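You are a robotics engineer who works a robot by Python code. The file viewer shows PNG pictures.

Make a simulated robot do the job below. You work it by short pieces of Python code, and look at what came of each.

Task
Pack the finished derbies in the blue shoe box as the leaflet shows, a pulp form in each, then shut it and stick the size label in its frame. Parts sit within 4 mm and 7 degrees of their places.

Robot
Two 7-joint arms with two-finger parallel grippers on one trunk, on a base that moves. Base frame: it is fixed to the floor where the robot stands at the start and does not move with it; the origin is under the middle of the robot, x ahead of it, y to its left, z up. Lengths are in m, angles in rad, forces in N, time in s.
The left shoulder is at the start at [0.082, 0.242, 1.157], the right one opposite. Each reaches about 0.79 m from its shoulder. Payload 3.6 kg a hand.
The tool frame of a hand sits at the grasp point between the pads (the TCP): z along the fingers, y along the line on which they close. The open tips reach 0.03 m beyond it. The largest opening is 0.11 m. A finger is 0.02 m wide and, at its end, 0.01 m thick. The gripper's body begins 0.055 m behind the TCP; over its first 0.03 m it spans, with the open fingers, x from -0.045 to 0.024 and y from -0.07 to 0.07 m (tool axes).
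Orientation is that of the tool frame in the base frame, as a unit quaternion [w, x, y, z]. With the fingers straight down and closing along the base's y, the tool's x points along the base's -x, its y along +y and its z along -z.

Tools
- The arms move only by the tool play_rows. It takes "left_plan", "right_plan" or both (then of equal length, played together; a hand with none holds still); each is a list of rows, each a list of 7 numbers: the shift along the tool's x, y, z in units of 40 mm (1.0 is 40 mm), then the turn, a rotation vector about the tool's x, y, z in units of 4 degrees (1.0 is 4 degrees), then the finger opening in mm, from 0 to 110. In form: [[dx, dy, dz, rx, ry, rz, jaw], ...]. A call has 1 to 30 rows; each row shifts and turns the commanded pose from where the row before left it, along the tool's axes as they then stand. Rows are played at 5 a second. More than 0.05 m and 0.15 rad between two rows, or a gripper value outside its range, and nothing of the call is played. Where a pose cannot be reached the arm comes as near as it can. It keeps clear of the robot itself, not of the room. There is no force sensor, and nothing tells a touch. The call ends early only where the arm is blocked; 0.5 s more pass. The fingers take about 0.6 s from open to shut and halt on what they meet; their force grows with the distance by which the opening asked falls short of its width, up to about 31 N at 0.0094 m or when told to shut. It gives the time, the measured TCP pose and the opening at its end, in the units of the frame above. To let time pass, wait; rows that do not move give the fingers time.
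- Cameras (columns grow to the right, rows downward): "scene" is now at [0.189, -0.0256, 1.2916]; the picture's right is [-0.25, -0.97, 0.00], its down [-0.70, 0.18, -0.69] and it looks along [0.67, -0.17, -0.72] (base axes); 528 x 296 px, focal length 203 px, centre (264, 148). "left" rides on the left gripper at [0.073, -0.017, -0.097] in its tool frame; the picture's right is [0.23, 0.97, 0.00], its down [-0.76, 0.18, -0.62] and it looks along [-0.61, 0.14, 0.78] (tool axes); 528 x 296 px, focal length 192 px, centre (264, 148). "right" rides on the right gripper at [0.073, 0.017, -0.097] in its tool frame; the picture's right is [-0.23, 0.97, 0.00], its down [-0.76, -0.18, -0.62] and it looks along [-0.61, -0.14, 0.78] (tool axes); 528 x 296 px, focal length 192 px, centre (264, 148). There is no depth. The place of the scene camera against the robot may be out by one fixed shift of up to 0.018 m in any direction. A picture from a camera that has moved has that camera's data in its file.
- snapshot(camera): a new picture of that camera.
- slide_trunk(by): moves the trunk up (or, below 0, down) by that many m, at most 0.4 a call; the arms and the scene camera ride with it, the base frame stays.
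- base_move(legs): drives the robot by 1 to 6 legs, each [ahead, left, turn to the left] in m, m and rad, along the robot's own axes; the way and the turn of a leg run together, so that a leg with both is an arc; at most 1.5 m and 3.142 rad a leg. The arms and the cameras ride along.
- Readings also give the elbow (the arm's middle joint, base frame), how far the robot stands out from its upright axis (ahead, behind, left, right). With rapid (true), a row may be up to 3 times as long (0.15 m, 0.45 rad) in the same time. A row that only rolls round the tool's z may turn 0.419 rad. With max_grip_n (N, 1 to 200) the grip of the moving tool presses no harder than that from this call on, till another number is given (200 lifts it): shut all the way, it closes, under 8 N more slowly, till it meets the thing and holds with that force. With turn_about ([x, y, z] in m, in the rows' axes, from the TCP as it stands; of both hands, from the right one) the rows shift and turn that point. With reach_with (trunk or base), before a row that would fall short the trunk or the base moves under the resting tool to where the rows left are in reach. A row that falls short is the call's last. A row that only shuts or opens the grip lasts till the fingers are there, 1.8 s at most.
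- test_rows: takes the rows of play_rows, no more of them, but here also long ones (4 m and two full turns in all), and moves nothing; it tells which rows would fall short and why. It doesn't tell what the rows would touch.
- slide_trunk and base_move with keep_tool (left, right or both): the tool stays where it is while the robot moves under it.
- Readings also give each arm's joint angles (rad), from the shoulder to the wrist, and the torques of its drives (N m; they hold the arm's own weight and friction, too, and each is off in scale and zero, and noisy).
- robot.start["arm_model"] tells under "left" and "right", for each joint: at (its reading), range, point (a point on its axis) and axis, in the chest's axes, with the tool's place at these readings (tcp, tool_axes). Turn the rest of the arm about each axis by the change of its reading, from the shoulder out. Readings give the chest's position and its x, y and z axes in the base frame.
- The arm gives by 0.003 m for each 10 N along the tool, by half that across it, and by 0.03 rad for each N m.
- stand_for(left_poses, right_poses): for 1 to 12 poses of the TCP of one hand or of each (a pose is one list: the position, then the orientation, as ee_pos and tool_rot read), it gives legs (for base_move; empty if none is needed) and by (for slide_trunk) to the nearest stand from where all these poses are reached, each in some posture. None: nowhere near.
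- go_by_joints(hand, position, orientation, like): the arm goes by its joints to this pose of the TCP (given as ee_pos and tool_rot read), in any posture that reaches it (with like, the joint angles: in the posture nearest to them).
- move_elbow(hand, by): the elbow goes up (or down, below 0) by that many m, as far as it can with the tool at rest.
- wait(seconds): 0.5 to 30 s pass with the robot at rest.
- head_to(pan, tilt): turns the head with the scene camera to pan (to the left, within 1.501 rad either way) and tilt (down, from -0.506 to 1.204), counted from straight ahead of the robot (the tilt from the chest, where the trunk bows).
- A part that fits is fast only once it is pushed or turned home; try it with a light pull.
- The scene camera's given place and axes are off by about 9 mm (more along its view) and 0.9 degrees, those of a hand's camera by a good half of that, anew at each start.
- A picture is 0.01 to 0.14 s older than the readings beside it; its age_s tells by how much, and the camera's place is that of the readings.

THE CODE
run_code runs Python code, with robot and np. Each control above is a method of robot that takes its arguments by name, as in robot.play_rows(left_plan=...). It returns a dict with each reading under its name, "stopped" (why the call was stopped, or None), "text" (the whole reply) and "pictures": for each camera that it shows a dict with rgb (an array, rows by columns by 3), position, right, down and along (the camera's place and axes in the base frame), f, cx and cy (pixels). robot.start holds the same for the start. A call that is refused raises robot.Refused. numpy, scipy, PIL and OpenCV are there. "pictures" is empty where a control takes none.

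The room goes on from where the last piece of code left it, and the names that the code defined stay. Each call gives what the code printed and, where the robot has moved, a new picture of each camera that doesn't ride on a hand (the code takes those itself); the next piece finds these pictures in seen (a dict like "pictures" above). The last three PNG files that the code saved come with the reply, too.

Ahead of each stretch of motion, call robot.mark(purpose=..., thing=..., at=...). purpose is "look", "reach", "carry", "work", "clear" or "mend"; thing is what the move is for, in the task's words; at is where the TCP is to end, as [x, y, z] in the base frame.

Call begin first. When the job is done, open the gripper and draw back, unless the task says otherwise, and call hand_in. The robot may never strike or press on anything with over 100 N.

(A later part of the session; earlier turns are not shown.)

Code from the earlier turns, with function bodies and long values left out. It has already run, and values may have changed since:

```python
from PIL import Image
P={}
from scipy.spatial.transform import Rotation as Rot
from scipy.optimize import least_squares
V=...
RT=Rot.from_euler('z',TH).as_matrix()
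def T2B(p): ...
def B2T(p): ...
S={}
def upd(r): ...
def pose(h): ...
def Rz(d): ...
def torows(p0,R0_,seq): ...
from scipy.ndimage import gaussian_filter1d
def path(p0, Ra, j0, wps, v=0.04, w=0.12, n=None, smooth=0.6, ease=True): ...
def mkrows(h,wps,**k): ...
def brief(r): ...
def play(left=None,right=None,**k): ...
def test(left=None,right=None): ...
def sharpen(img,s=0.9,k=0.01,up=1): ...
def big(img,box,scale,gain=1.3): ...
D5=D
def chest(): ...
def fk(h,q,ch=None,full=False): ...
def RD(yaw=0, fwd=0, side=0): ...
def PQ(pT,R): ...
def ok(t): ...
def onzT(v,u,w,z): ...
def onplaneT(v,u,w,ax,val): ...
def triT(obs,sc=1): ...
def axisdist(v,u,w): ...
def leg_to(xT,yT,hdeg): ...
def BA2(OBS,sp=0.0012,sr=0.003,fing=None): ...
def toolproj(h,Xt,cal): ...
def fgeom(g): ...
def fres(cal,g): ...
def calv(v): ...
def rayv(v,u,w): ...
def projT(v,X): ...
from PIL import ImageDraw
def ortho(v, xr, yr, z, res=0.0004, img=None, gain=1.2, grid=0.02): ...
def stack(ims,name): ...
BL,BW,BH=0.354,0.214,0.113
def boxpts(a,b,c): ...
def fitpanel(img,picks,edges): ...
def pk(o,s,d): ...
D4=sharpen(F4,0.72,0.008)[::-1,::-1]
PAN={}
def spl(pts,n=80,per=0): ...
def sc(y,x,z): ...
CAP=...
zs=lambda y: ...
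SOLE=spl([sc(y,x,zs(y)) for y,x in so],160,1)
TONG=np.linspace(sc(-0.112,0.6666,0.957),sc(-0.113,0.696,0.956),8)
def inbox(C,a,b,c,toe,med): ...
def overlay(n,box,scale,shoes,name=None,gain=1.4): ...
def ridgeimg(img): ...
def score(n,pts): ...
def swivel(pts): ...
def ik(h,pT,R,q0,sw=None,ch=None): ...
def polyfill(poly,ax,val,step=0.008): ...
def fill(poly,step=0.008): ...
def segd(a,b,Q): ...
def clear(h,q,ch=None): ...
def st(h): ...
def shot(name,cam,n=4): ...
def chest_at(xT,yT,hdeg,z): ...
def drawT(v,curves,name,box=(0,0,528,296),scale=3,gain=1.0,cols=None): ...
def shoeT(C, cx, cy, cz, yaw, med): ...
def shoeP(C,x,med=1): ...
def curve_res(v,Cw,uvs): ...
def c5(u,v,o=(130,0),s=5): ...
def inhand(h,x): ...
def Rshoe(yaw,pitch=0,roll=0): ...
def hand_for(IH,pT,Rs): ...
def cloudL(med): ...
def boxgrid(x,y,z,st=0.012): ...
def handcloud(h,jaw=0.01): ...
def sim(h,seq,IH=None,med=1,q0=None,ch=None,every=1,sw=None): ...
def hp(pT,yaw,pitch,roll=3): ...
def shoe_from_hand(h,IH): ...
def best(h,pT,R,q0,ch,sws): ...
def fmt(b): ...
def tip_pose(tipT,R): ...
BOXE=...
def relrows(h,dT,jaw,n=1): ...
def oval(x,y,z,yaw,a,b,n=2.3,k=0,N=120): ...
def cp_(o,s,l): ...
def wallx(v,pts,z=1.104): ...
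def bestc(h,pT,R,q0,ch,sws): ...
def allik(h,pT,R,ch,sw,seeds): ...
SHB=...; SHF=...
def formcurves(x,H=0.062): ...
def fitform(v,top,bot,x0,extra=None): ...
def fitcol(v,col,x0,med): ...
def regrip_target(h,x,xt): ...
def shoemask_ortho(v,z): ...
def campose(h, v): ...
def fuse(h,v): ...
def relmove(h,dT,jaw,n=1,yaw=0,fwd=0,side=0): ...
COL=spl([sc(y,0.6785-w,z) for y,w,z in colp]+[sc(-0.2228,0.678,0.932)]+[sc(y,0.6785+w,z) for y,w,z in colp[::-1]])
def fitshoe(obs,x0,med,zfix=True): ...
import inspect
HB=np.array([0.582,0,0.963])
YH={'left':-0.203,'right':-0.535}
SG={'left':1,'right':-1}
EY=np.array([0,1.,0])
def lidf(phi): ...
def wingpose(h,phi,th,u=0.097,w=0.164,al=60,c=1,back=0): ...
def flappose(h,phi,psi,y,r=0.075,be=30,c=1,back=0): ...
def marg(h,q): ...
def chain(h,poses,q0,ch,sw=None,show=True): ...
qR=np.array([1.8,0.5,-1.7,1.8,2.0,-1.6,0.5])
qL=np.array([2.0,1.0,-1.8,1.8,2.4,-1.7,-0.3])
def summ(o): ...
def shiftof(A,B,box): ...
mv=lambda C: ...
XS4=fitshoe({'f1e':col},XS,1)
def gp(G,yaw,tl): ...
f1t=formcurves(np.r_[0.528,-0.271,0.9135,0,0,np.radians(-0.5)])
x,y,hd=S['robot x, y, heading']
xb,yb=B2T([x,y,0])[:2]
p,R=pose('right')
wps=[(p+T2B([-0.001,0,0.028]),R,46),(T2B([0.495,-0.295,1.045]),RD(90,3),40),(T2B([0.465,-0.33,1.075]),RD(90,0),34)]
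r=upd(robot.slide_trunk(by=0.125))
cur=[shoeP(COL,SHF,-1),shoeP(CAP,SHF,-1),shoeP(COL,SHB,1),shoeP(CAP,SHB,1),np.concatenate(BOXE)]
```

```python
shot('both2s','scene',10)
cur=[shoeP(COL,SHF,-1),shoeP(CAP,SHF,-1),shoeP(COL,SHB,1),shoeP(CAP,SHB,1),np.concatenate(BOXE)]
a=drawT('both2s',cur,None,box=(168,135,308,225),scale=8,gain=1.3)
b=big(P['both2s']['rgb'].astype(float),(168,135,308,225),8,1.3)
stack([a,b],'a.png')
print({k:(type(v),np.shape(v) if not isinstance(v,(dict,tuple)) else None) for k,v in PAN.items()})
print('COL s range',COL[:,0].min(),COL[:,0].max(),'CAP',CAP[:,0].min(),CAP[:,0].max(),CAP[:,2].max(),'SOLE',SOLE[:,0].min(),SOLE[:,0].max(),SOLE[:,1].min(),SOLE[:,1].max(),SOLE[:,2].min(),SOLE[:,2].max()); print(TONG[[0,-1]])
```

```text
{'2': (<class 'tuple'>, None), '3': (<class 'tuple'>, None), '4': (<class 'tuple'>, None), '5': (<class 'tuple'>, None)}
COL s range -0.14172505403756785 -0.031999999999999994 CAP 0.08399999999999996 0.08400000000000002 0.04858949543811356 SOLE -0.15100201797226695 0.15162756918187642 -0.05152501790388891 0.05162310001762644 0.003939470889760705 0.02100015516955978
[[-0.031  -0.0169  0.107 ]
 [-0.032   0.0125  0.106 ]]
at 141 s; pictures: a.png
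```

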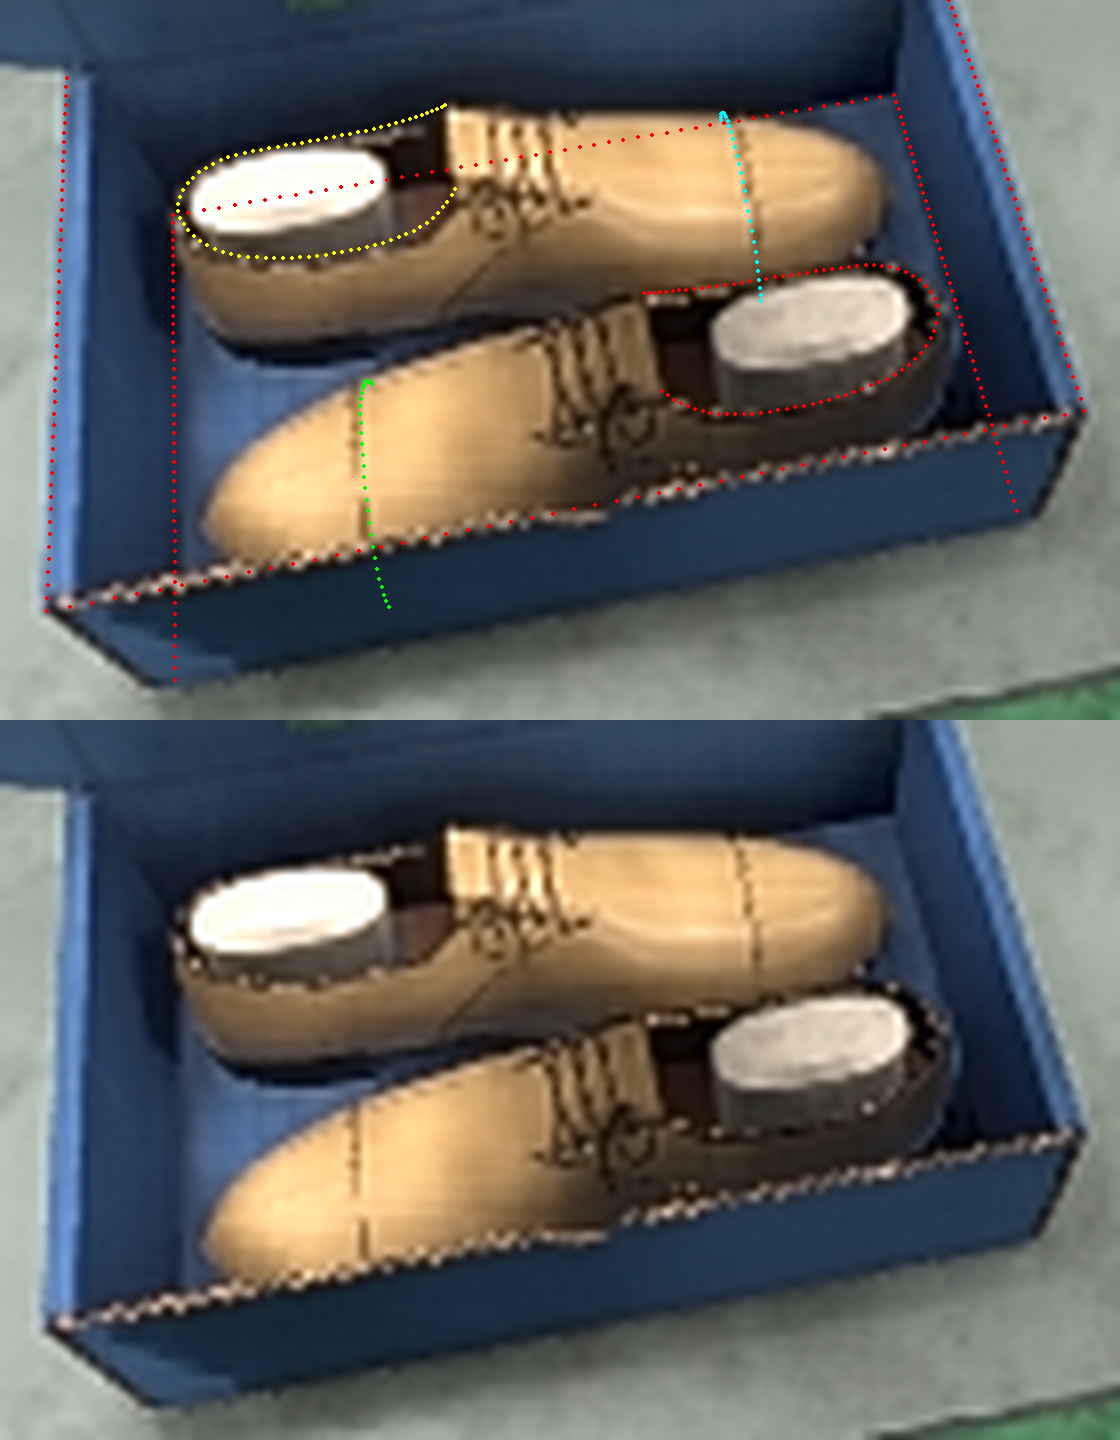

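```python
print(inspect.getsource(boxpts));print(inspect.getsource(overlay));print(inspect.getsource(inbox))
for k,v in PAN.items(): print(k,[ (type(a),np.shape(a)) if not isinstance(a,(dict,tuple,list,str)) else a for a in v])
print([k for k in P])
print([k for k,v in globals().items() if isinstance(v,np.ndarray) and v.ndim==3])
```

```text
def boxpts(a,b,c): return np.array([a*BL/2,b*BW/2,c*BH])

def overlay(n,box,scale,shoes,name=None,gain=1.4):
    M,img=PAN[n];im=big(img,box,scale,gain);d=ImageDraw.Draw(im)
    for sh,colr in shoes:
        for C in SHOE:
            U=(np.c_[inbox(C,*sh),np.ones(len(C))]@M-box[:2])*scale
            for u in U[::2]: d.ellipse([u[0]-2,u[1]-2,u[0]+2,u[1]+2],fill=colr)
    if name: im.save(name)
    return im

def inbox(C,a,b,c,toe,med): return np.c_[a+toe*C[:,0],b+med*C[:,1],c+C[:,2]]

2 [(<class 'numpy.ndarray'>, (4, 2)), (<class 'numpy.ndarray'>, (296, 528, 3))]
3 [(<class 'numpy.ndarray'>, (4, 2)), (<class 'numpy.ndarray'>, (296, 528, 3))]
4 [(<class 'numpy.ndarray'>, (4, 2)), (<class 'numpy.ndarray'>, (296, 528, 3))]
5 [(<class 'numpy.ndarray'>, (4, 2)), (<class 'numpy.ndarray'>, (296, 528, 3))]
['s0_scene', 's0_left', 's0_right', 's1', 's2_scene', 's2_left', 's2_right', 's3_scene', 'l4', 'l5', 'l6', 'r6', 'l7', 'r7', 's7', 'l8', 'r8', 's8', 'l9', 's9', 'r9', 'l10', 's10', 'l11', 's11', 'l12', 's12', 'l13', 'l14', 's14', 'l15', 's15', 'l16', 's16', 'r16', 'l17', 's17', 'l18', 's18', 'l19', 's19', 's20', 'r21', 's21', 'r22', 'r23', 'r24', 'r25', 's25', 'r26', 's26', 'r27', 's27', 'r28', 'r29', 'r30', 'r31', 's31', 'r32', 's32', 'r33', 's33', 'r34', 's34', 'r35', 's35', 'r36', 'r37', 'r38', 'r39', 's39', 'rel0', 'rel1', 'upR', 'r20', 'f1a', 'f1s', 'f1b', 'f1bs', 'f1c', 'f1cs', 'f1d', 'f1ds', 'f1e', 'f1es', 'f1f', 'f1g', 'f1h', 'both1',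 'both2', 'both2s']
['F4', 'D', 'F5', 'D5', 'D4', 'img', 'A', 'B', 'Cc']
at 141 s; pictures: none, as the robot has not moved
```

```python
print(BL,BW,BH)
def ovl(n,scale=12,s=-0.0965):
    M,img=PAN[n];c=np.array([0,0,0.07,1])@M;box=(int(c[0])-42,int(c[1])-28,int(c[0])+42,int(c[1])+28)
    im=big(img,box,scale,1.4);raw=im.copy();d=ImageDraw.Draw(im)
    for (a_,b_,toe,med) in [(-0.001,0.05,1,-1),(0.001,-0.05,-1,1)]:
        Fo=oval(s,-0.005,0.0915,0,0.0365,0.0166,2.4,N=40)
        for C,colr in [(COL,(255,0,0)),(CAP,(255,0,0)),(Fo,(0,255,0))]:
            U=(np.c_[inbox(C,a_,b_,0.003,toe,med),np.ones(len(C))]@M-box[:2])*scale
            for u in U[::1 if C is Fo else 2]: d.ellipse([u[0]-1.5,u[1]-1.5,u[0]+1.5,u[1]+1.5],fill=colr)
    E=np.concatenate([np.linspace(boxpts(*a),boxpts(*b),30) for a,b in [((-1,-1,1),(1,-1,1)),((1,-1,1),(1,1,1)),((-1,-1,1),(-1,1,1))]])
    for u in (np.c_[E,np.ones(len(E))]@M-box[:2])*scale: d.ellipse([u[0]-1.5,u[1]-1.5,u[0]+1.5,u[1]+1.5],fill=(255,255,0))
    return im,raw
stack(list(ovl('5')),'a.png');stack(list(ovl('4')),'b.png')
for k in PAN: print(k,PAN[k][0].round(1).tolist())
```

```text
0.354 0.214 0.113
2 [[112.8, 30.6], [41.0, -89.5], [-1.0, -69.1], [258.7, 172.3]]
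3 [[87.0, 23.3], [33.0, -70.4], [-1.7, -54.8], [270.3, 157.3]]
4 [[113.6, 31.0], [43.2, -91.4], [-1.1, -71.3], [461.1, 170.1]]
5 [[153.9, 41.8], [55.3, -119.0], [-2.6, -99.1], [164.6, 253.7]]
at 141 s; pictures: a.png, b.png
```

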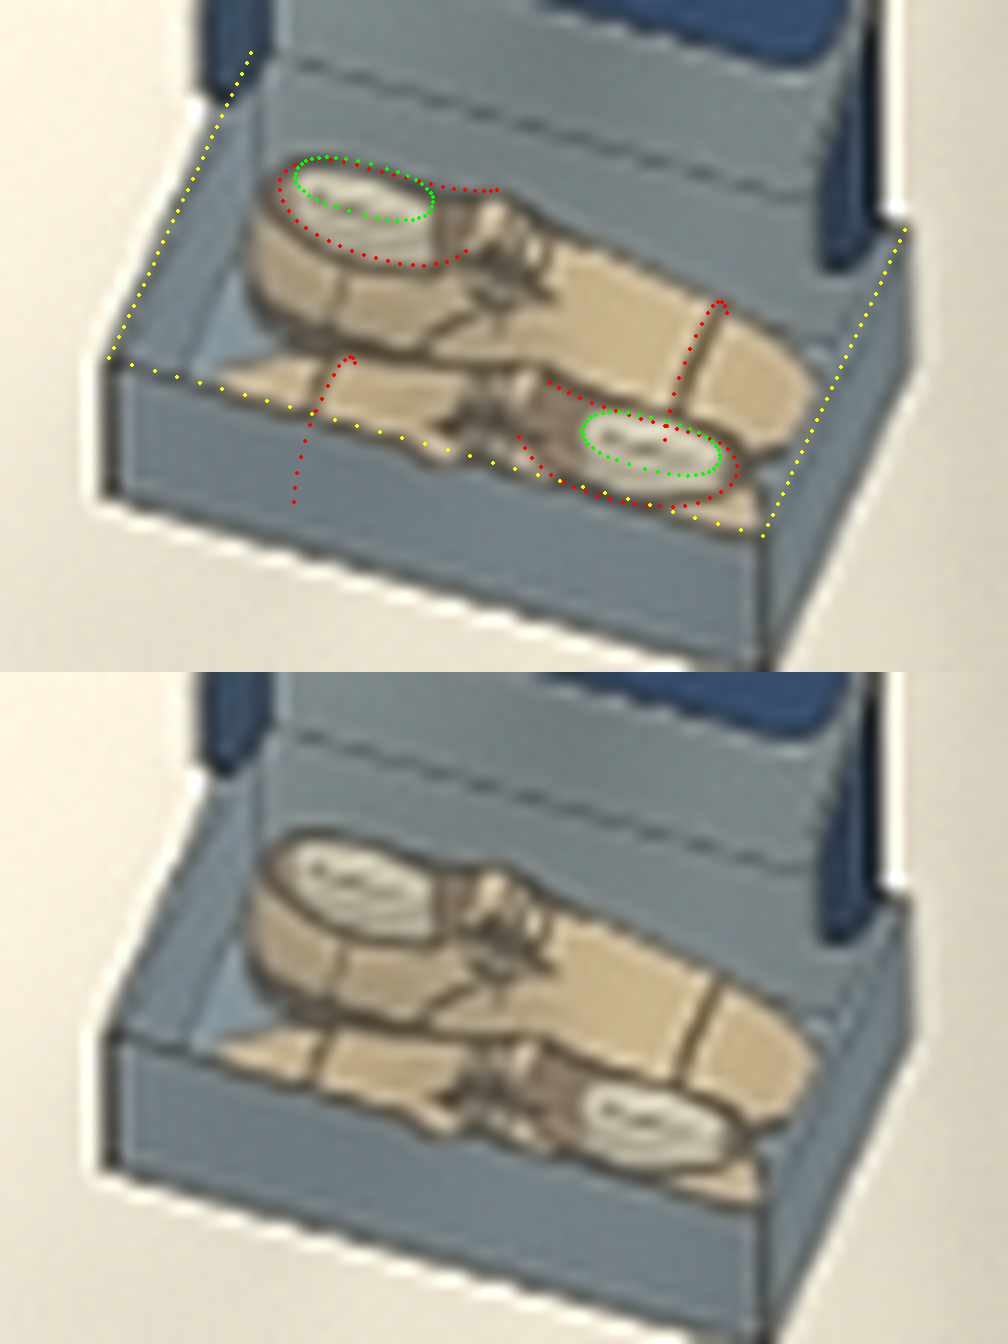

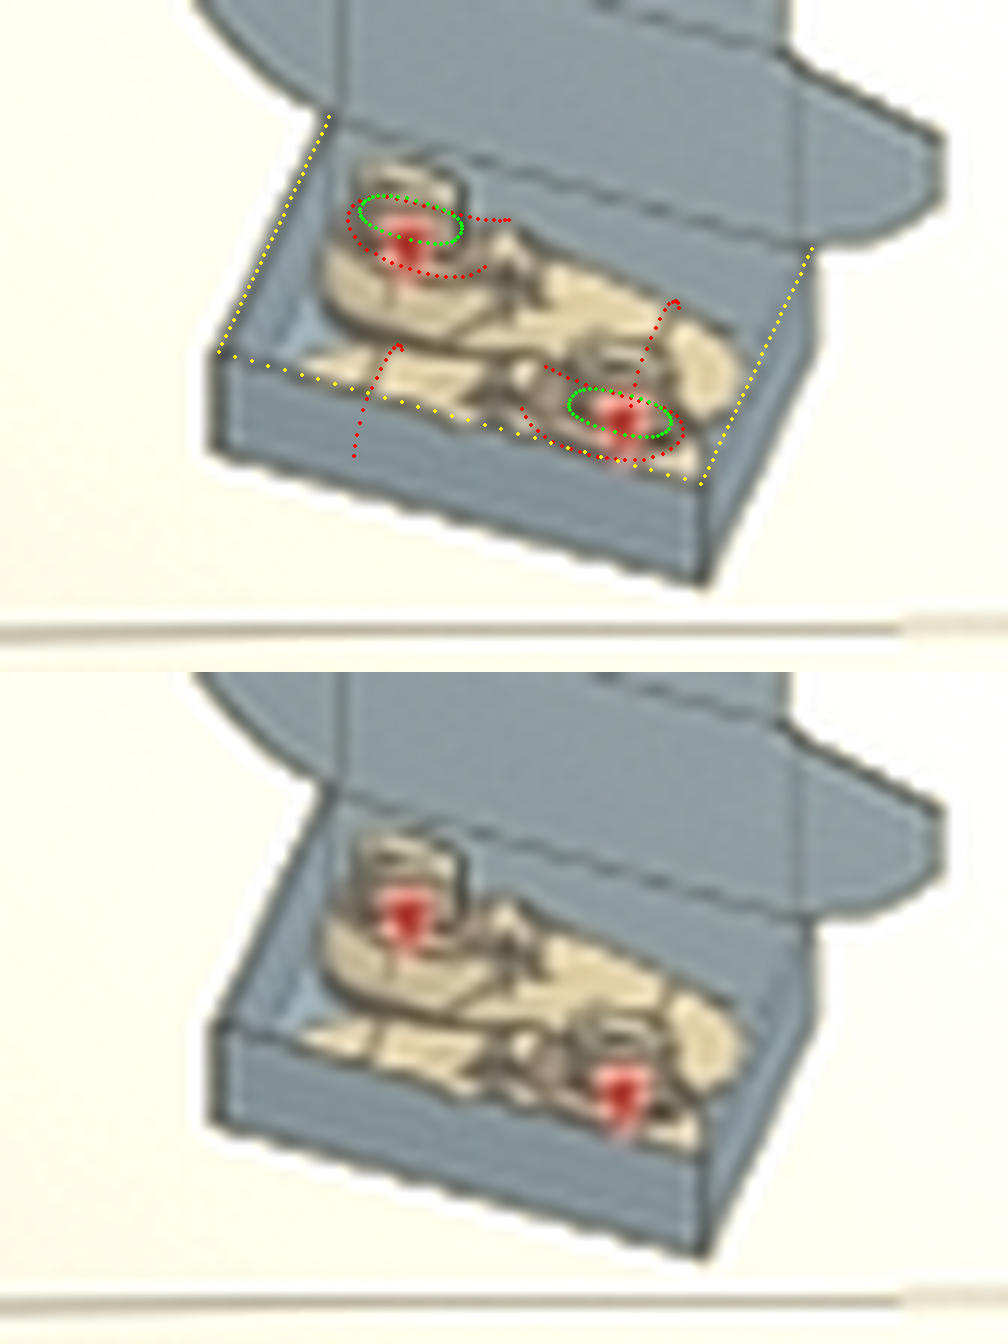

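```python
f2=formcurves(np.r_[0.4275+0.005,-0.4665,0.9135,0,0,0])
drawT('rel1',[shoeP(COL,SHF,-1)]+f2,'a.png',box=(185,5,335,205),scale=6,gain=1.5)
drawT('upR',[shoeP(COL,SHF,-1)]+f2,'b.png',box=(220,0,320,150),scale=8,gain=1.3)
```

```text
at 141 s; pictures: a.png, b.png
```

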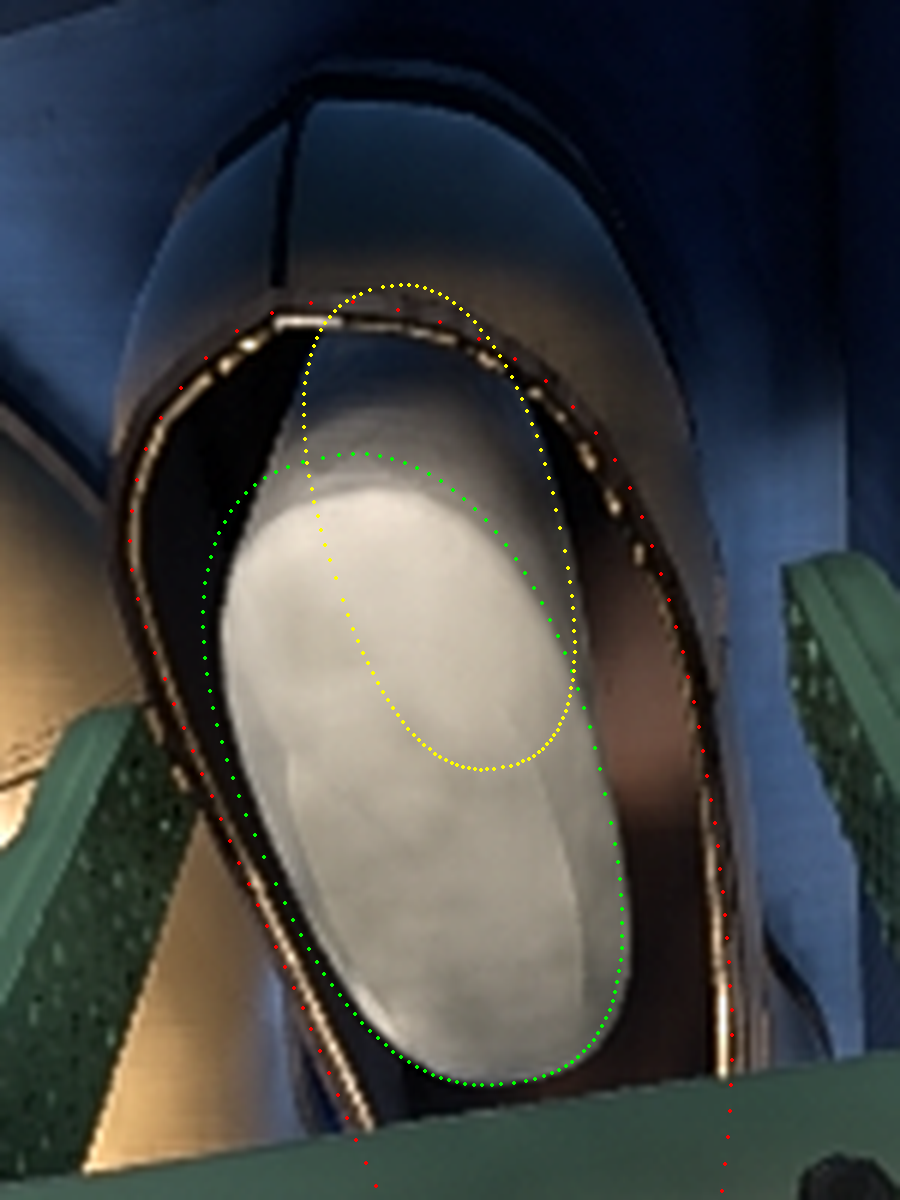

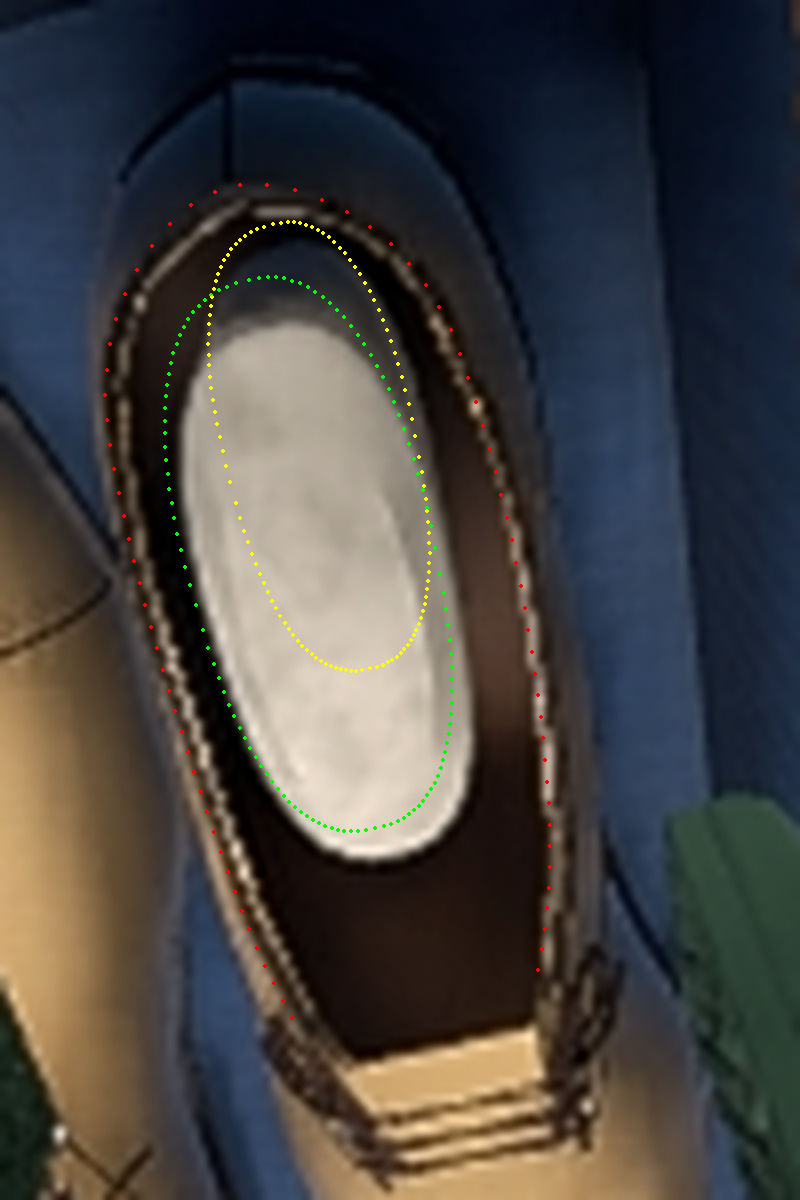

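```python
def ovl2(n,sh,scale=14,s=-0.0965,zf=0.0915):
    M,img=PAN[n];c=np.array([0,0,0.07,1])@M;box=(int(c[0])-40,int(c[1])-24,int(c[0])+40,int(c[1])+24)
    im=big(img,box,scale,1.4);raw=im.copy();d=ImageDraw.Draw(im)
    for (a_,b_,toe,med) in sh:
        Fo=oval(s,-0.005,zf,0,0.0365,0.0166,2.4,N=40)
        for C,colr in [(COL,(255,0,0)),(CAP+[0.003,0,0],(255,0,0)),(TONG,(0,0,255)),(SOLE,(0,255,255)),(Fo,(0,255,0))]:
            U=(np.c_[inbox(C,a_,b_,0.003,toe,med),np.ones(len(C))]@M-box[:2])*scale
            for u in U[::1 if C is Fo else 2]: d.ellipse([u[0]-1.5,u[1]-1.5,u[0]+1.5,u[1]+1.5],fill=colr)
    E=np.concatenate([np.linspace(boxpts(*a),boxpts(*b),30) for a,b in [((-1,-1,1),(1,-1,1)),((1,-1,1),(1,1,1)),((-1,-1,1),(-1,1,1)),((-1,1,1),(1,1,1))]])
    for u in (np.c_[E,np.ones(len(E))]@M-box[:2])*scale: d.ellipse([u[0]-1.5,u[1]-1.5,u[0]+1.5,u[1]+1.5],fill=(255,255,0))
    print(box)
    return im,raw
stack(list(ovl2('5',[(-0.001,0.05,1,-1),(0.001,-0.0485,-1,-1)])),'a.png')
for C,nm in [(COL,'col'),(SOLE,'sole')]:
    for s_ in (-0.14,-0.12,-0.0965,-0.06,0,0.05,0.1,0.14):
        m=abs(C[:,0]-s_)<0.005
        if m.any(): print(nm,s_,C[m,1].min().round(4),C[m,1].max().round(4))
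```

```text
(124, 222, 204, 270)
col -0.14 -0.0186 0.0086
col -0.12 -0.0294 0.0194
col -0.0965 -0.032 0.022
col -0.06 -0.0322 0.0222
sole -0.14 -0.0251 0.0173
sole -0.12 -0.0339 0.026
sole -0.0965 -0.0384 0.0302
sole -0.06 -0.0396 0.0305
sole 0 -0.0463 0.0335
sole 0.05 -0.0515 0.0508
sole 0.1 -0.0437 0.0472
sole 0.14 -0.0208 0.0269
at 141 s; pictures: a.png
```

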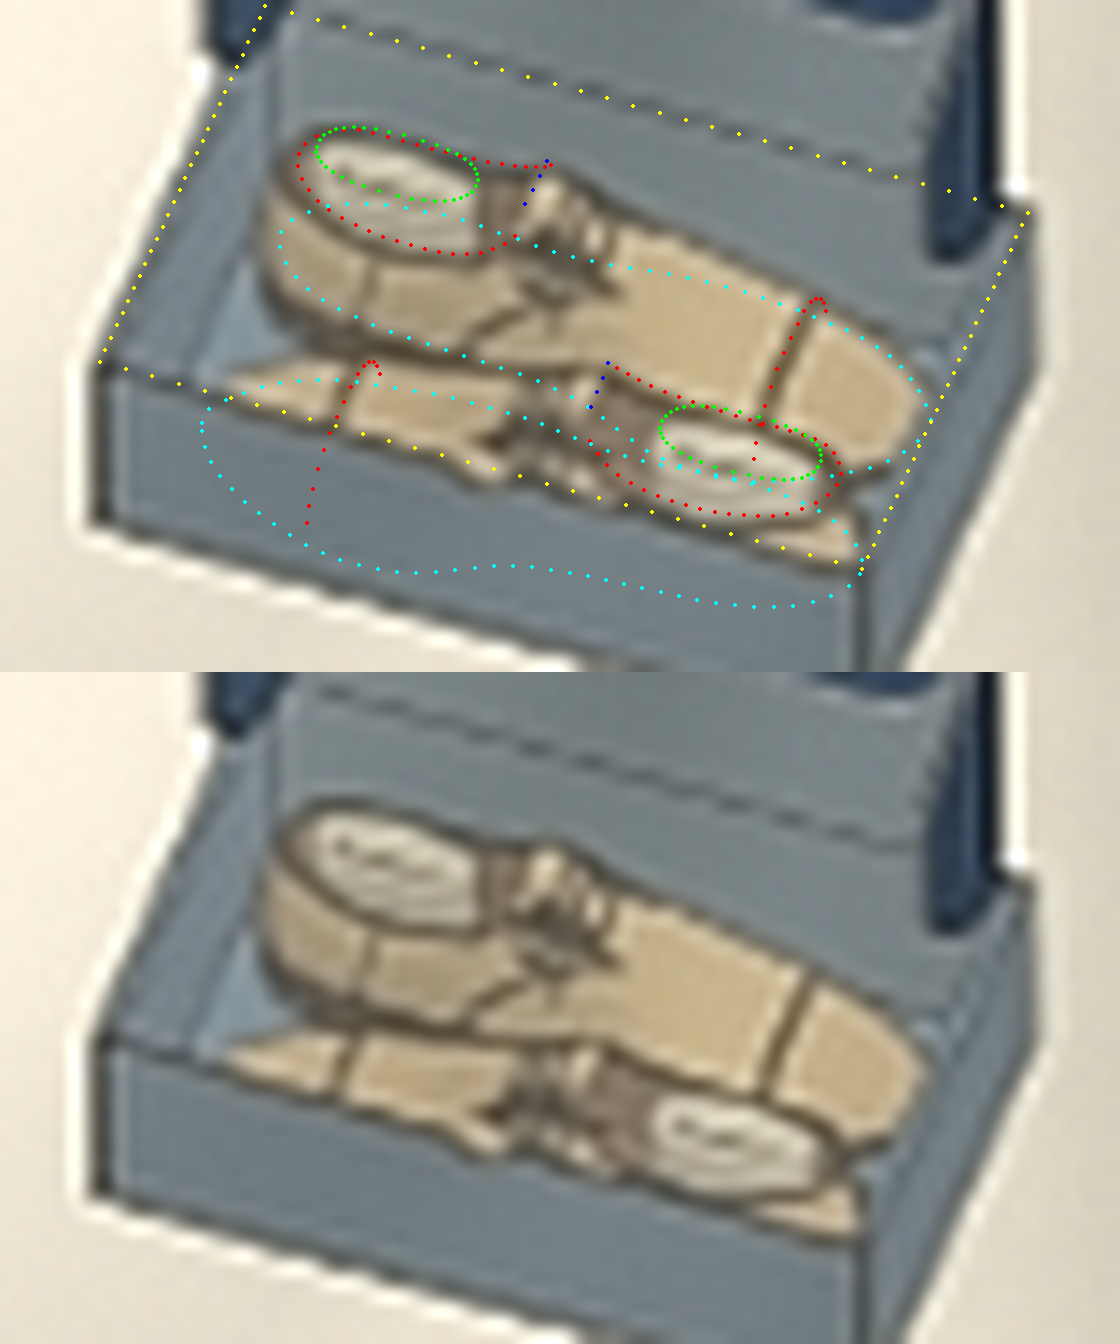

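```python
def blobtop(v,c0,thr=0.55):
    # fit a bright oval to the form's top by its outline in picture v
    img=V[v][1]['rgb'].astype(float);g=img[...,2]   # blue: pulp is bright, leather and box are darker
    from scipy.ndimage import map_coordinates as mc
    C=oval(c0[0],c0[1],c0[2],90,0.036,0.0163,2.4,N=41)[:-1];U=projT(v,C);cu=projT(v,np.array([c0]))[0]
    pts=[]
    for i,u in enumerate(U):
        n=U[(i+1)%40]-U[i-1];n=np.array([n[1],-n[0]]);n/=np.linalg.norm(n);n*=np.sign(n@(u-cu))
        L=max(2.5,np.linalg.norm(U[0]-U[20])*0.12);ts=np.linspace(-L,L,61);pr=mc(g,[u[1]-0.5+ts*n[1],u[0]-0.5+ts*n[0]],order=3)
        dg=-np.gradient(gaussian_filter1d(pr,2));j=np.argmax(dg);pts.append(u+ts[j]*n)
    pts=np.array(pts)
    s=least_squares(lambda x:curve_res(v,oval(x[0],x[1],c0[2],90+x[2],0.036*x[3],0.0163*x[4],2.4),pts),[c0[0],c0[1],0,1,1],x_scale=[.01,.01,5,.1,.1],loss='soft_l1',f_scale=0.3)
    return s.x
for v in ['f1s','both2s','upR','r20','rel1']:
    print('front',v,blobtop(v,[0.432,-0.464,0.9435]).round(4))
for v in ['both2s','both2','f1h']:
    print('back',v,blobtop(v,[0.529,-0.271,0.9435]).round(4))
```

```text
front f1s [ 0.4298 -0.4611  1.0057  1.0429  1.0349]
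front both2s [ 0.4302 -0.4615  0.6017  1.0489  1.0299]
front upR [ 0.4313 -0.461   0.9193  1.0182  1.0475]
front r20 [ 0.4319 -0.4608  1.2646  1.032   1.0427]
front rel1 [ 0.432  -0.4644  0.9645  0.9961  1.0018]
back both2s [ 0.5263 -0.2717 -1.2122  1.0443  1.0521]
back both2 [ 0.528  -0.2694  0.2576  1.0382  1.0505]
back f1h [ 0.5263 -0.2706 -0.3528  1.0296  1.0299]
at 141 s; pictures: none, as the robot has not moved
```

```python
robot.mark(purpose='mend',thing='pulp form in the front derby',at=list(map(float,T2B([0.4315,-0.465,0.9645]))))
wps=[(T2B([0.4315,-0.455,1.05]),RD(91),46),(T2B([0.4315,-0.4612,0.992]),RD(91),46)]
rows=mkrows('right',wps,v=0.04)
t=test(None,rows)
if ok(t):
    r=play(right=rows)
    shot('g1','right',6)
    f2=formcurves(np.r_[0.4318,-0.461,0.9135,0,0,np.radians(1)])
    RW=np.concatenate([np.linspace([0.369,yy,0.963],[0.583,yy,0.963],60) for yy in (-0.537,-0.546)])
    drawT('g1',[shoeP(COL,SHF+[0,0.002,0,0,0,0],-1)]+f2+[RW],'a.png',box=(150,0,400,200),scale=5,gain=1.5)
    print(blobtop('g1',[0.432,-0.461,0.941]),B2T(campose('right','g1')[0]))
```

```text
8 rows: every row is in reach
t 143.2 stopped None
left T [0.2899 0.0938 1.3493] open 0.0302 q [0.871, 2.234, -0.574, 2.25, 2.599, -1.696, -1.871] elbT [-0.0264  0.1331  1.5214]
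right T [ 0.4319 -0.4604  0.9921] open 0.0455 q [1.419, 0.433, -2.009, 1.787, 1.644, -1.311, 0.232] elbT [ 0.3775 -0.7113  1.3154]
["right joints allow a turn about the tool's z of: [2.793, -3.142]"]
[ 0.4343 -0.4598  0.879   1.0379  1.055 ] [ 0.4345 -0.4586  0.9922]
at 143 s; pictures: scene, a.png
```

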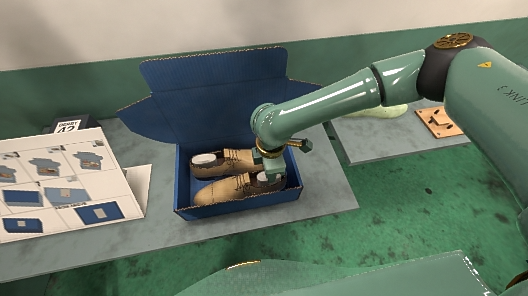

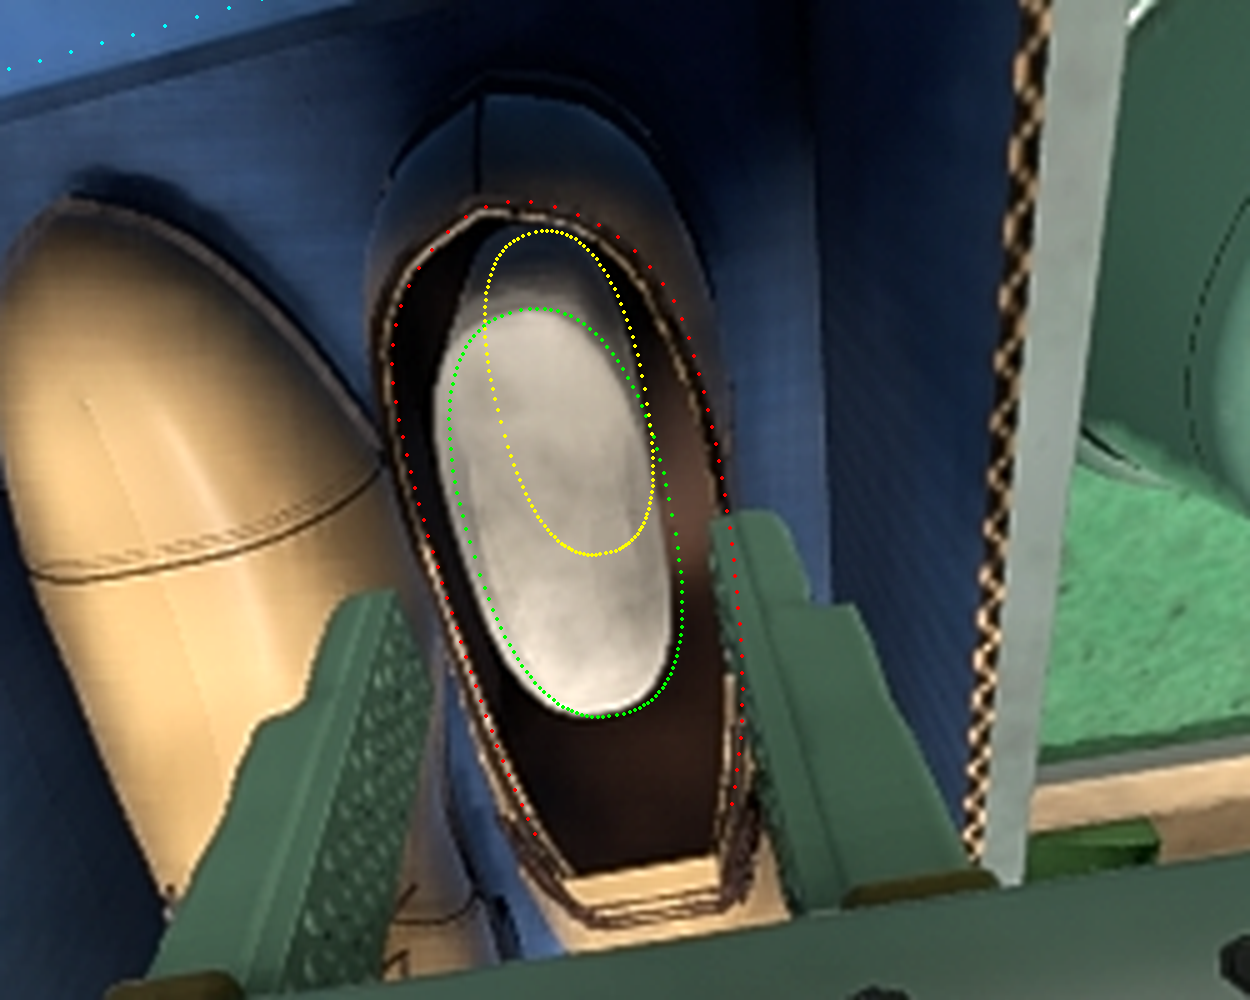

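```python
r=play(right=relmove('right',[-0.0002,-0.0008,-0.0272],46,3)+[[0,0,0,0,0,0,0]],max_grip_n=8)
shot('g2','right',4)
if S['right_opening']>0.027:
    p,R=pose('right');d=T2B([0,-0.0031,0]);up=np.array([0,0,0.0017]);R2=Rz(-0.7)@R
    r=play(right=torows(p,R,[(p+up,R,0),(p+up+d,R2,0),(p+d+up*0.3,R2,0),(p+d-up*0.2,R2,0)]))
    shot('g3','right',4)
stack([big(P[k]['rgb'].astype(float),(170,10,350,185),4,1.5) for k in ('g2','g3')],'a.png')
```

```text
t 145.6 stopped None
left T [0.2899 0.0939 1.3492] open 0.0302 q [0.871, 2.234, -0.574, 2.25, 2.599, -1.696, -1.871] elbT [-0.0264  0.1331  1.5214]
right T [ 0.4325 -0.4616  0.9628] open 0.0299 q [1.354, 0.417, -2.018, 1.721, 1.588, -1.272, 0.199] elbT [ 0.372  -0.7052  1.2952]
["right joints allow a turn about the tool's z of: [2.793, -3.142]"]
t 146.6 stopped None
left T [0.29   0.0939 1.3492] open 0.0302 q [0.871, 2.234, -0.574, 2.25, 2.599, -1.696, -1.871] elbT [-0.0264  0.1331  1.5214]
right T [ 0.433  -0.4648  0.9641] open 0.0299 q [1.356, 0.426, -2.018, 1.726, 1.588, -1.272, 0.209] elbT [ 0.3718 -0.7075  1.298 ]
["right joints allow a turn about the tool's z of: [2.793, -3.142]"]
at 147 s; pictures: scene, a.png
```

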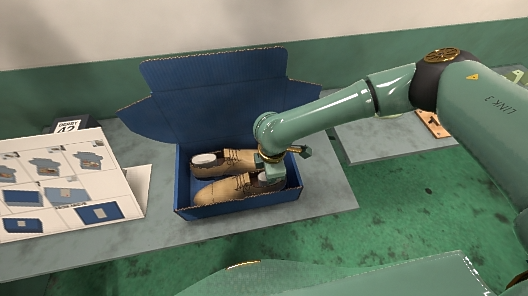

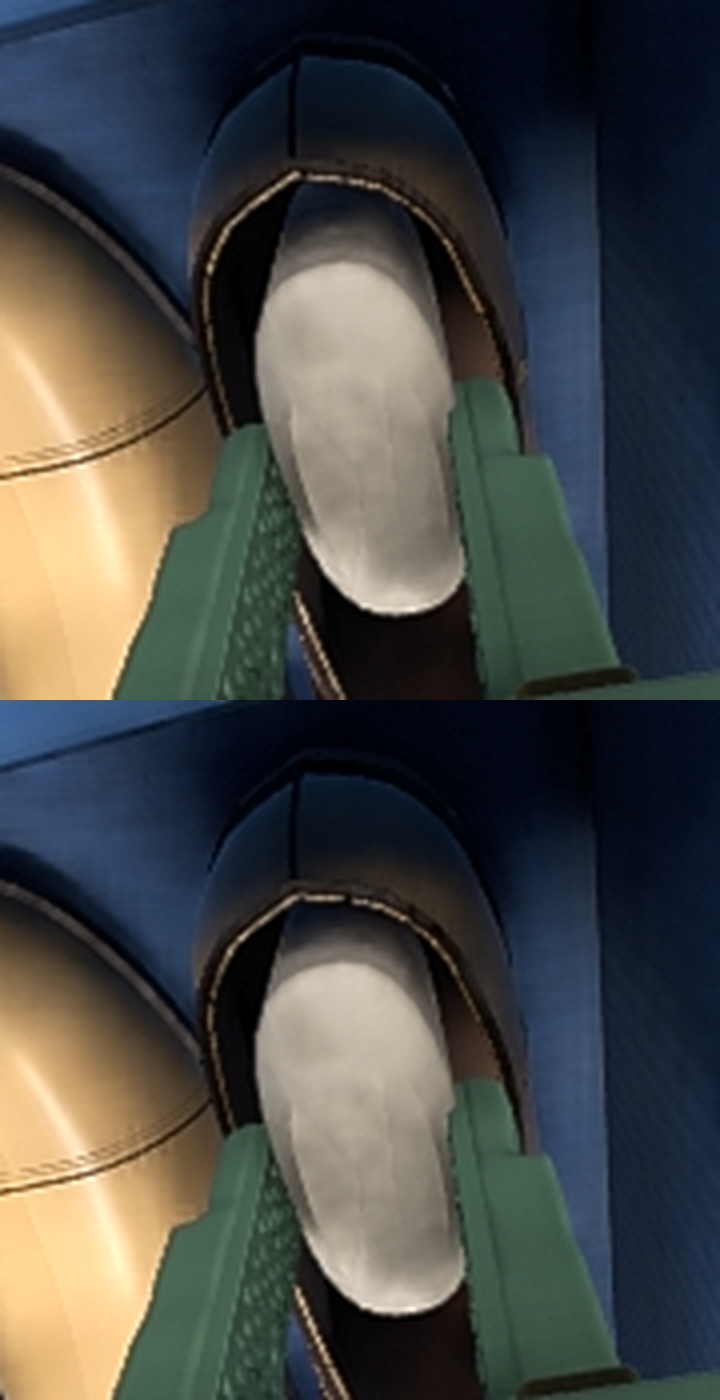

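```python
p,R=pose('right')
robot.mark(purpose='clear',thing='pulp form in the front derby',at=list(map(float,p+[0,0,0.05])))
r=play(right=[[0,0,0,0,0,0,46]])
shot('g4','right',4)
stack([big(P[k]['rgb'].astype(float),(170,10,350,185),4,1.5) for k in ('g3','g4')],'a.png')
ch=None
print('right flap');chain('right',[flappose('right',90,0,-0.43,0.085,25,1,0.05)]+[flappose('right',90,t,-0.43,0.085,25,1) for t in (0,20,40,60,80,100,120,130)],qR,None,-70)
print('left wing');o=chain('left',[wingpose('left',90,0,c=-1,al=60,back=0.12)]+[wingpose('left',90,t,c=-1,al=60) for t in (0,30,60,90,110)]+[wingpose('left',p_,98,c=-1,al=60) for p_ in (80,70,60,50)],qL,None,70)
q0=np.array(S['left_joint angles']);q1=o[0][0]
for f_ in np.linspace(0,1,9):
    qq=q0+(q1-q0)*f_;a,Rr,pts,_=fk('left',qq,None,True);print(B2T(a).round(3),'tool z',(RT.T@Rr[:,2]).round(2),'elbow',B2T(pts[3]).round(2))
```

```text
t 147.2 stopped None
left T [0.2899 0.0939 1.3492] open 0.0302 q [0.871, 2.234, -0.574, 2.25, 2.599, -1.696, -1.871] elbT [-0.0264  0.1331  1.5214]
right T [ 0.434  -0.4638  0.9643] open 0.046 q [1.356, 0.426, -2.018, 1.726, 1.592, -1.272, 0.208] elbT [ 0.3718 -0.7075  1.298 ]
["right joints allow a turn about the tool's z of: [2.793, -3.142]"]
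right flap
    [ 0.582 -0.451  1.303] [ 2.    0.46 -1.93  1.34  2.68 -1.41 -0.44] e0.0 m0.18 sw-70
    [ 0.582 -0.43   1.258] [ 1.93  0.42 -1.95  1.36  2.59 -1.29 -0.46] e0.0 m0.27 sw-69
    [ 0.553 -0.43   1.253] [ 1.99  0.58 -1.96  1.81  1.95 -0.93 -0.2 ] e0.0 m0.60 sw-69
    [ 0.527 -0.43   1.238] [ 1.8   0.7  -1.84  2.14  1.18 -1.02  0.28] e0.0 m0.38 sw-78
    [ 0.508 -0.43   1.216] [ 1.54  0.74 -1.82  2.31  0.56 -1.27  0.54] e0.0 m0.20 sw-84
    [ 0.498 -0.43   1.188] [ 1.32  0.71 -1.92  2.28 -0.04 -1.42  0.69] e0.0 m0.23 sw-86
    [ 0.498 -0.43   1.158] [ 1.18  0.63 -2.04  2.06 -0.52 -1.57  0.87] e0.0 m0.46 sw-83
    [ 0.508 -0.43   1.13 ] [ 1.07  0.51 -2.08  1.69 -0.82 -1.76  1.09] e0.0 m0.49 sw-79
    [ 0.517 -0.43   1.118] [ 1.01  0.44 -2.06  1.46 -0.93 -1.87  1.21] e0.0 m0.51 sw-78
left wing
    [ 0.582 -0.046  1.231] [ 1.94  0.87 -2.11  1.25  2.83 -1.5  -0.98] e0.0 m0.03 sw70
    [ 0.582 -0.106  1.127] [ 1.74  0.78 -2.12  1.3   2.68 -1.17 -1.07] e0.0 m0.18 sw65
    [ 0.534 -0.119  1.127] [ 2.07  0.84 -2.55  1.82  2.25 -0.51 -0.44] e0.0 m0.02 sw53
    [ 0.498 -0.154  1.127] [ 1.87  0.95 -2.23  2.15  1.24 -0.87  1.15] e0.0 m0.34 sw68
    [ 0.485 -0.203  1.127] [ 1.84  0.65 -2.18  2.2   1.25 -1.34  2.16] e0.0 m0.31 sw66
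    [ 0.491 -0.236  1.127] [ 1.87  0.39 -2.18  2.07  1.49 -1.51  2.61] e0.0 m0.39 sw61
    [ 0.459 -0.216  1.108] [ 1.79  0.49 -2.28  2.3   1.09 -1.62  2.73] e0.0 m0.22 sw62
    [ 0.436 -0.216  1.084] [ 1.57  0.49 -2.29  2.34  0.92 -1.98  2.98] e0.0 m0.02 sw69
    [ 0.417 -0.216  1.057] [ 1.2   0.56 -2.16  2.29  0.66 -2.26  2.98] e0.0 m0.02 sw86
    [ 0.403 -0.216  1.027] [ 0.96  0.57 -2.13  2.15  0.34 -2.33  2.98] e0.0 m0.02 sw96
[0.29  0.093 1.35 ] tool z [ 0.17  0.01 -0.99] elbow [-0.03  0.13  1.52]
[0.32  0.095 1.323] tool z [ 0.21 -0.22 -0.95] elbow [-0.01  0.16  1.47]
[0.356 0.087 1.295] tool z [ 0.21 -0.41 -0.89] elbow [0.03 0.18 1.43]
[0.396 0.069 1.269] tool z [ 0.19 -0.55 -0.81] elbow [0.07 0.19 1.4 ]
[0.437 0.042 1.247] tool z [ 0.13 -0.64 -0.76] elbow [0.12 0.19 1.38]
[0.476 0.012 1.23 ] tool z [ 0.07 -0.68 -0.73] elbow [0.18 0.18 1.38]
[ 0.512 -0.016  1.22 ] tool z [ 0.02 -0.66 -0.75] elbow [0.23 0.16 1.39]
[ 0.547 -0.036  1.219] tool z [-0.01 -0.6  -0.8 ] elbow [0.27 0.14 1.41]
[ 0.582 -0.046  1.231] tool z [ 0.   -0.5  -0.87] elbow [0.3  0.1  1.44]
at 147 s; pictures: scene, a.png
```

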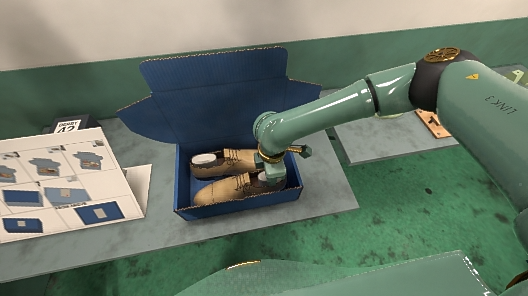

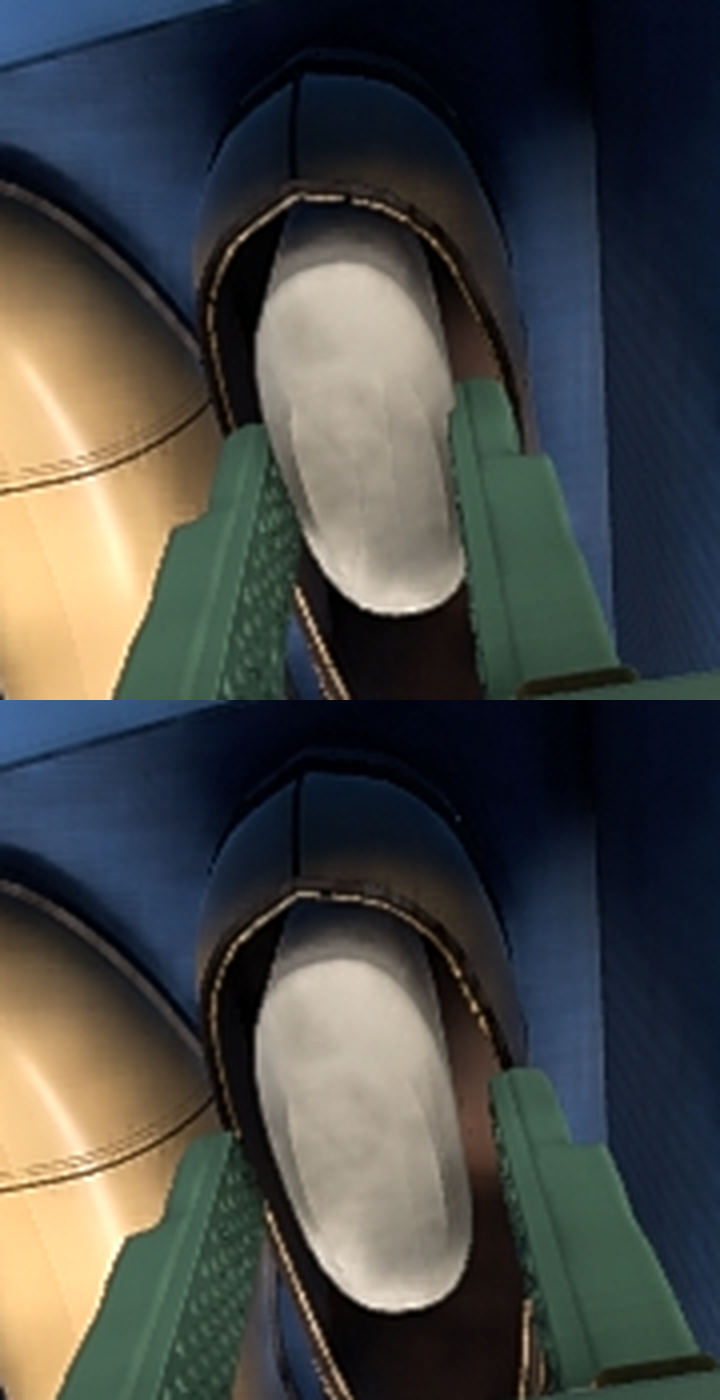

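```python
p,R=pose('right');pf,Rf=flappose('right',90,0,-0.43,0.085,25,1,0.05)
wps=[(p+[0,0,0.05],R,46),(T2B([0.485,-0.46,1.26]),RD(90,0,18),34),(T2B([0.535,-0.455,1.307]),RD(90,0,24),30),(T2B(pf),Rf,30)]
print(np.degrees(Rot.from_matrix(Rf.T@RD(90,0,25)).magnitude()))
sim('right',path(p,R,46,wps,v=0.042),every=2)
rows=mkrows('right',wps,v=0.042);t=test(None,rows)
if ok(t):
    robot.mark(purpose='reach',thing='front flap of the lid',at=list(map(float,T2B([0.582,-0.43,1.258]))))
    r=play(right=rows)
    shot('fl0','right');shot('fl0s','scene',8)
    def lidcurves(phi=90,psi=0,thL=0,thR=0):
        d,n=lidf(phi);L=lambda a,b,k=30:np.linspace(a,b,k);Cc=HB+0.21*d;f_=d*np.cos(np.radians(psi))+n*np.sin(np.radians(psi))
        out=[np.r_[L(Cc+YH['left']*EY,Cc+YH['right']*EY,50),L(HB+YH['left']*EY,Cc+YH['left']*EY),L(HB+YH['right']*EY,Cc+YH['right']*EY)],
             np.r_[L(Cc-0.225*EY+0.08*f_,Cc-0.513*EY+0.08*f_,50),L(Cc-0.21*EY,Cc-0.21*EY+0.065*f_,10),L(Cc-0.528*EY,Cc-0.528*EY+0.065*f_,10)]]
        for h,th in (('left',thL),('right',thR)):
            t=np.radians(th);e=SG[h]*EY*np.cos(t)+n*np.sin(t);O=HB+YH[h]*EY
            out.append(np.r_[L(O+0.205*d,O+0.164*d+0.101*e,20),L(O+0.164*d+0.101*e,O+0.077*d+0.101*e,15)])
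        return out
    drawT('fl0',lidcurves(),'a.png',scale=2,gain=1.2)
    drawT('fl0s',lidcurves()+[np.concatenate(BOXE)],'b.png',box=(100,20,350,230),scale=5,gain=1.3)
    print(blobtop('fl0s',[0.432,-0.465,0.940]),blobtop('fl0s',[0.528,-0.271,0.940]))
```

```text
1.447849695066576e-14
 0 [ 0.434 -0.464  0.986] e0.0 q[ 1.4   0.44 -2.01  1.77  1.64 -1.3   0.22] sw-77 arm lid[0.286 0.147 0.147] leaf[0.701 0.422] hand 0.090 box 0.029 wall 0.368
 2 [ 0.444 -0.463  1.063] e0.0 q[ 1.56  0.52 -1.94  1.89  1.8  -1.36  0.21] sw-77 arm lid[0.317 0.137 0.137] leaf[0.731 0.448] hand 0.080 box 0.081 wall 0.358
 4 [ 0.46  -0.462  1.14 ] e0.0 q[ 1.68  0.6  -1.84  1.93  2.   -1.39  0.13] sw-79 arm lid[0.352 0.142 0.122] leaf[0.751 0.488] hand 0.065 box 0.157 wall 0.342
 6 [ 0.476 -0.461  1.216] e0.0 q[ 1.79  0.65 -1.74  1.89  2.21 -1.45  0.05] sw-81 arm lid[0.382 0.181 0.108] leaf[0.76  0.535] hand 0.051 box 0.234 wall 0.327
 8 [ 0.51  -0.458  1.283] e0.0 q[ 1.84  0.64 -1.65  1.73  2.4  -1.53 -0.06] sw-84 arm lid[0.39 0.22 0.11] leaf[0.762 0.579] hand 0.046 box 0.292 wall 0.293
10 [ 0.568 -0.452  1.304] e0.0 q[ 1.81  0.53 -1.6   1.42  2.49 -1.6  -0.22] sw-86 arm lid[0.361 0.225 0.104] leaf[0.751 0.592] hand 0.020 box 0.310 wall 0.235
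11 [ 0.582 -0.451  1.303] e0.0 q[ 1.8   0.5  -1.59  1.34  2.5  -1.62 -0.25] sw-87 arm lid[0.351 0.223 0.102] leaf[0.746 0.591] hand 0.024 box 0.309 wall 0.221
12 rows: every row is in reach
t 150.0 stopped None
left T [0.2902 0.0938 1.3492] open 0.0302 q [0.873, 2.231, -0.583, 2.255, 2.588, -1.689, -1.871] elbT [-0.0262  0.1336  1.5185]
right T [ 0.5795 -0.4516  1.3047] open 0.0301 q [1.803, 0.503, -1.597, 1.356, 2.496, -1.613, -0.241] elbT [ 0.3707 -0.7292  1.4404]
["right joints allow a turn about the tool's z of: [3.491, -3.491]"]
[ 0.4319 -0.4653  0.0638  1.0579  1.034 ] [ 0.529  -0.2707 -0.5167  1.0509  1.0655]
at 150 s; pictures: scene, a.png, b.png
```

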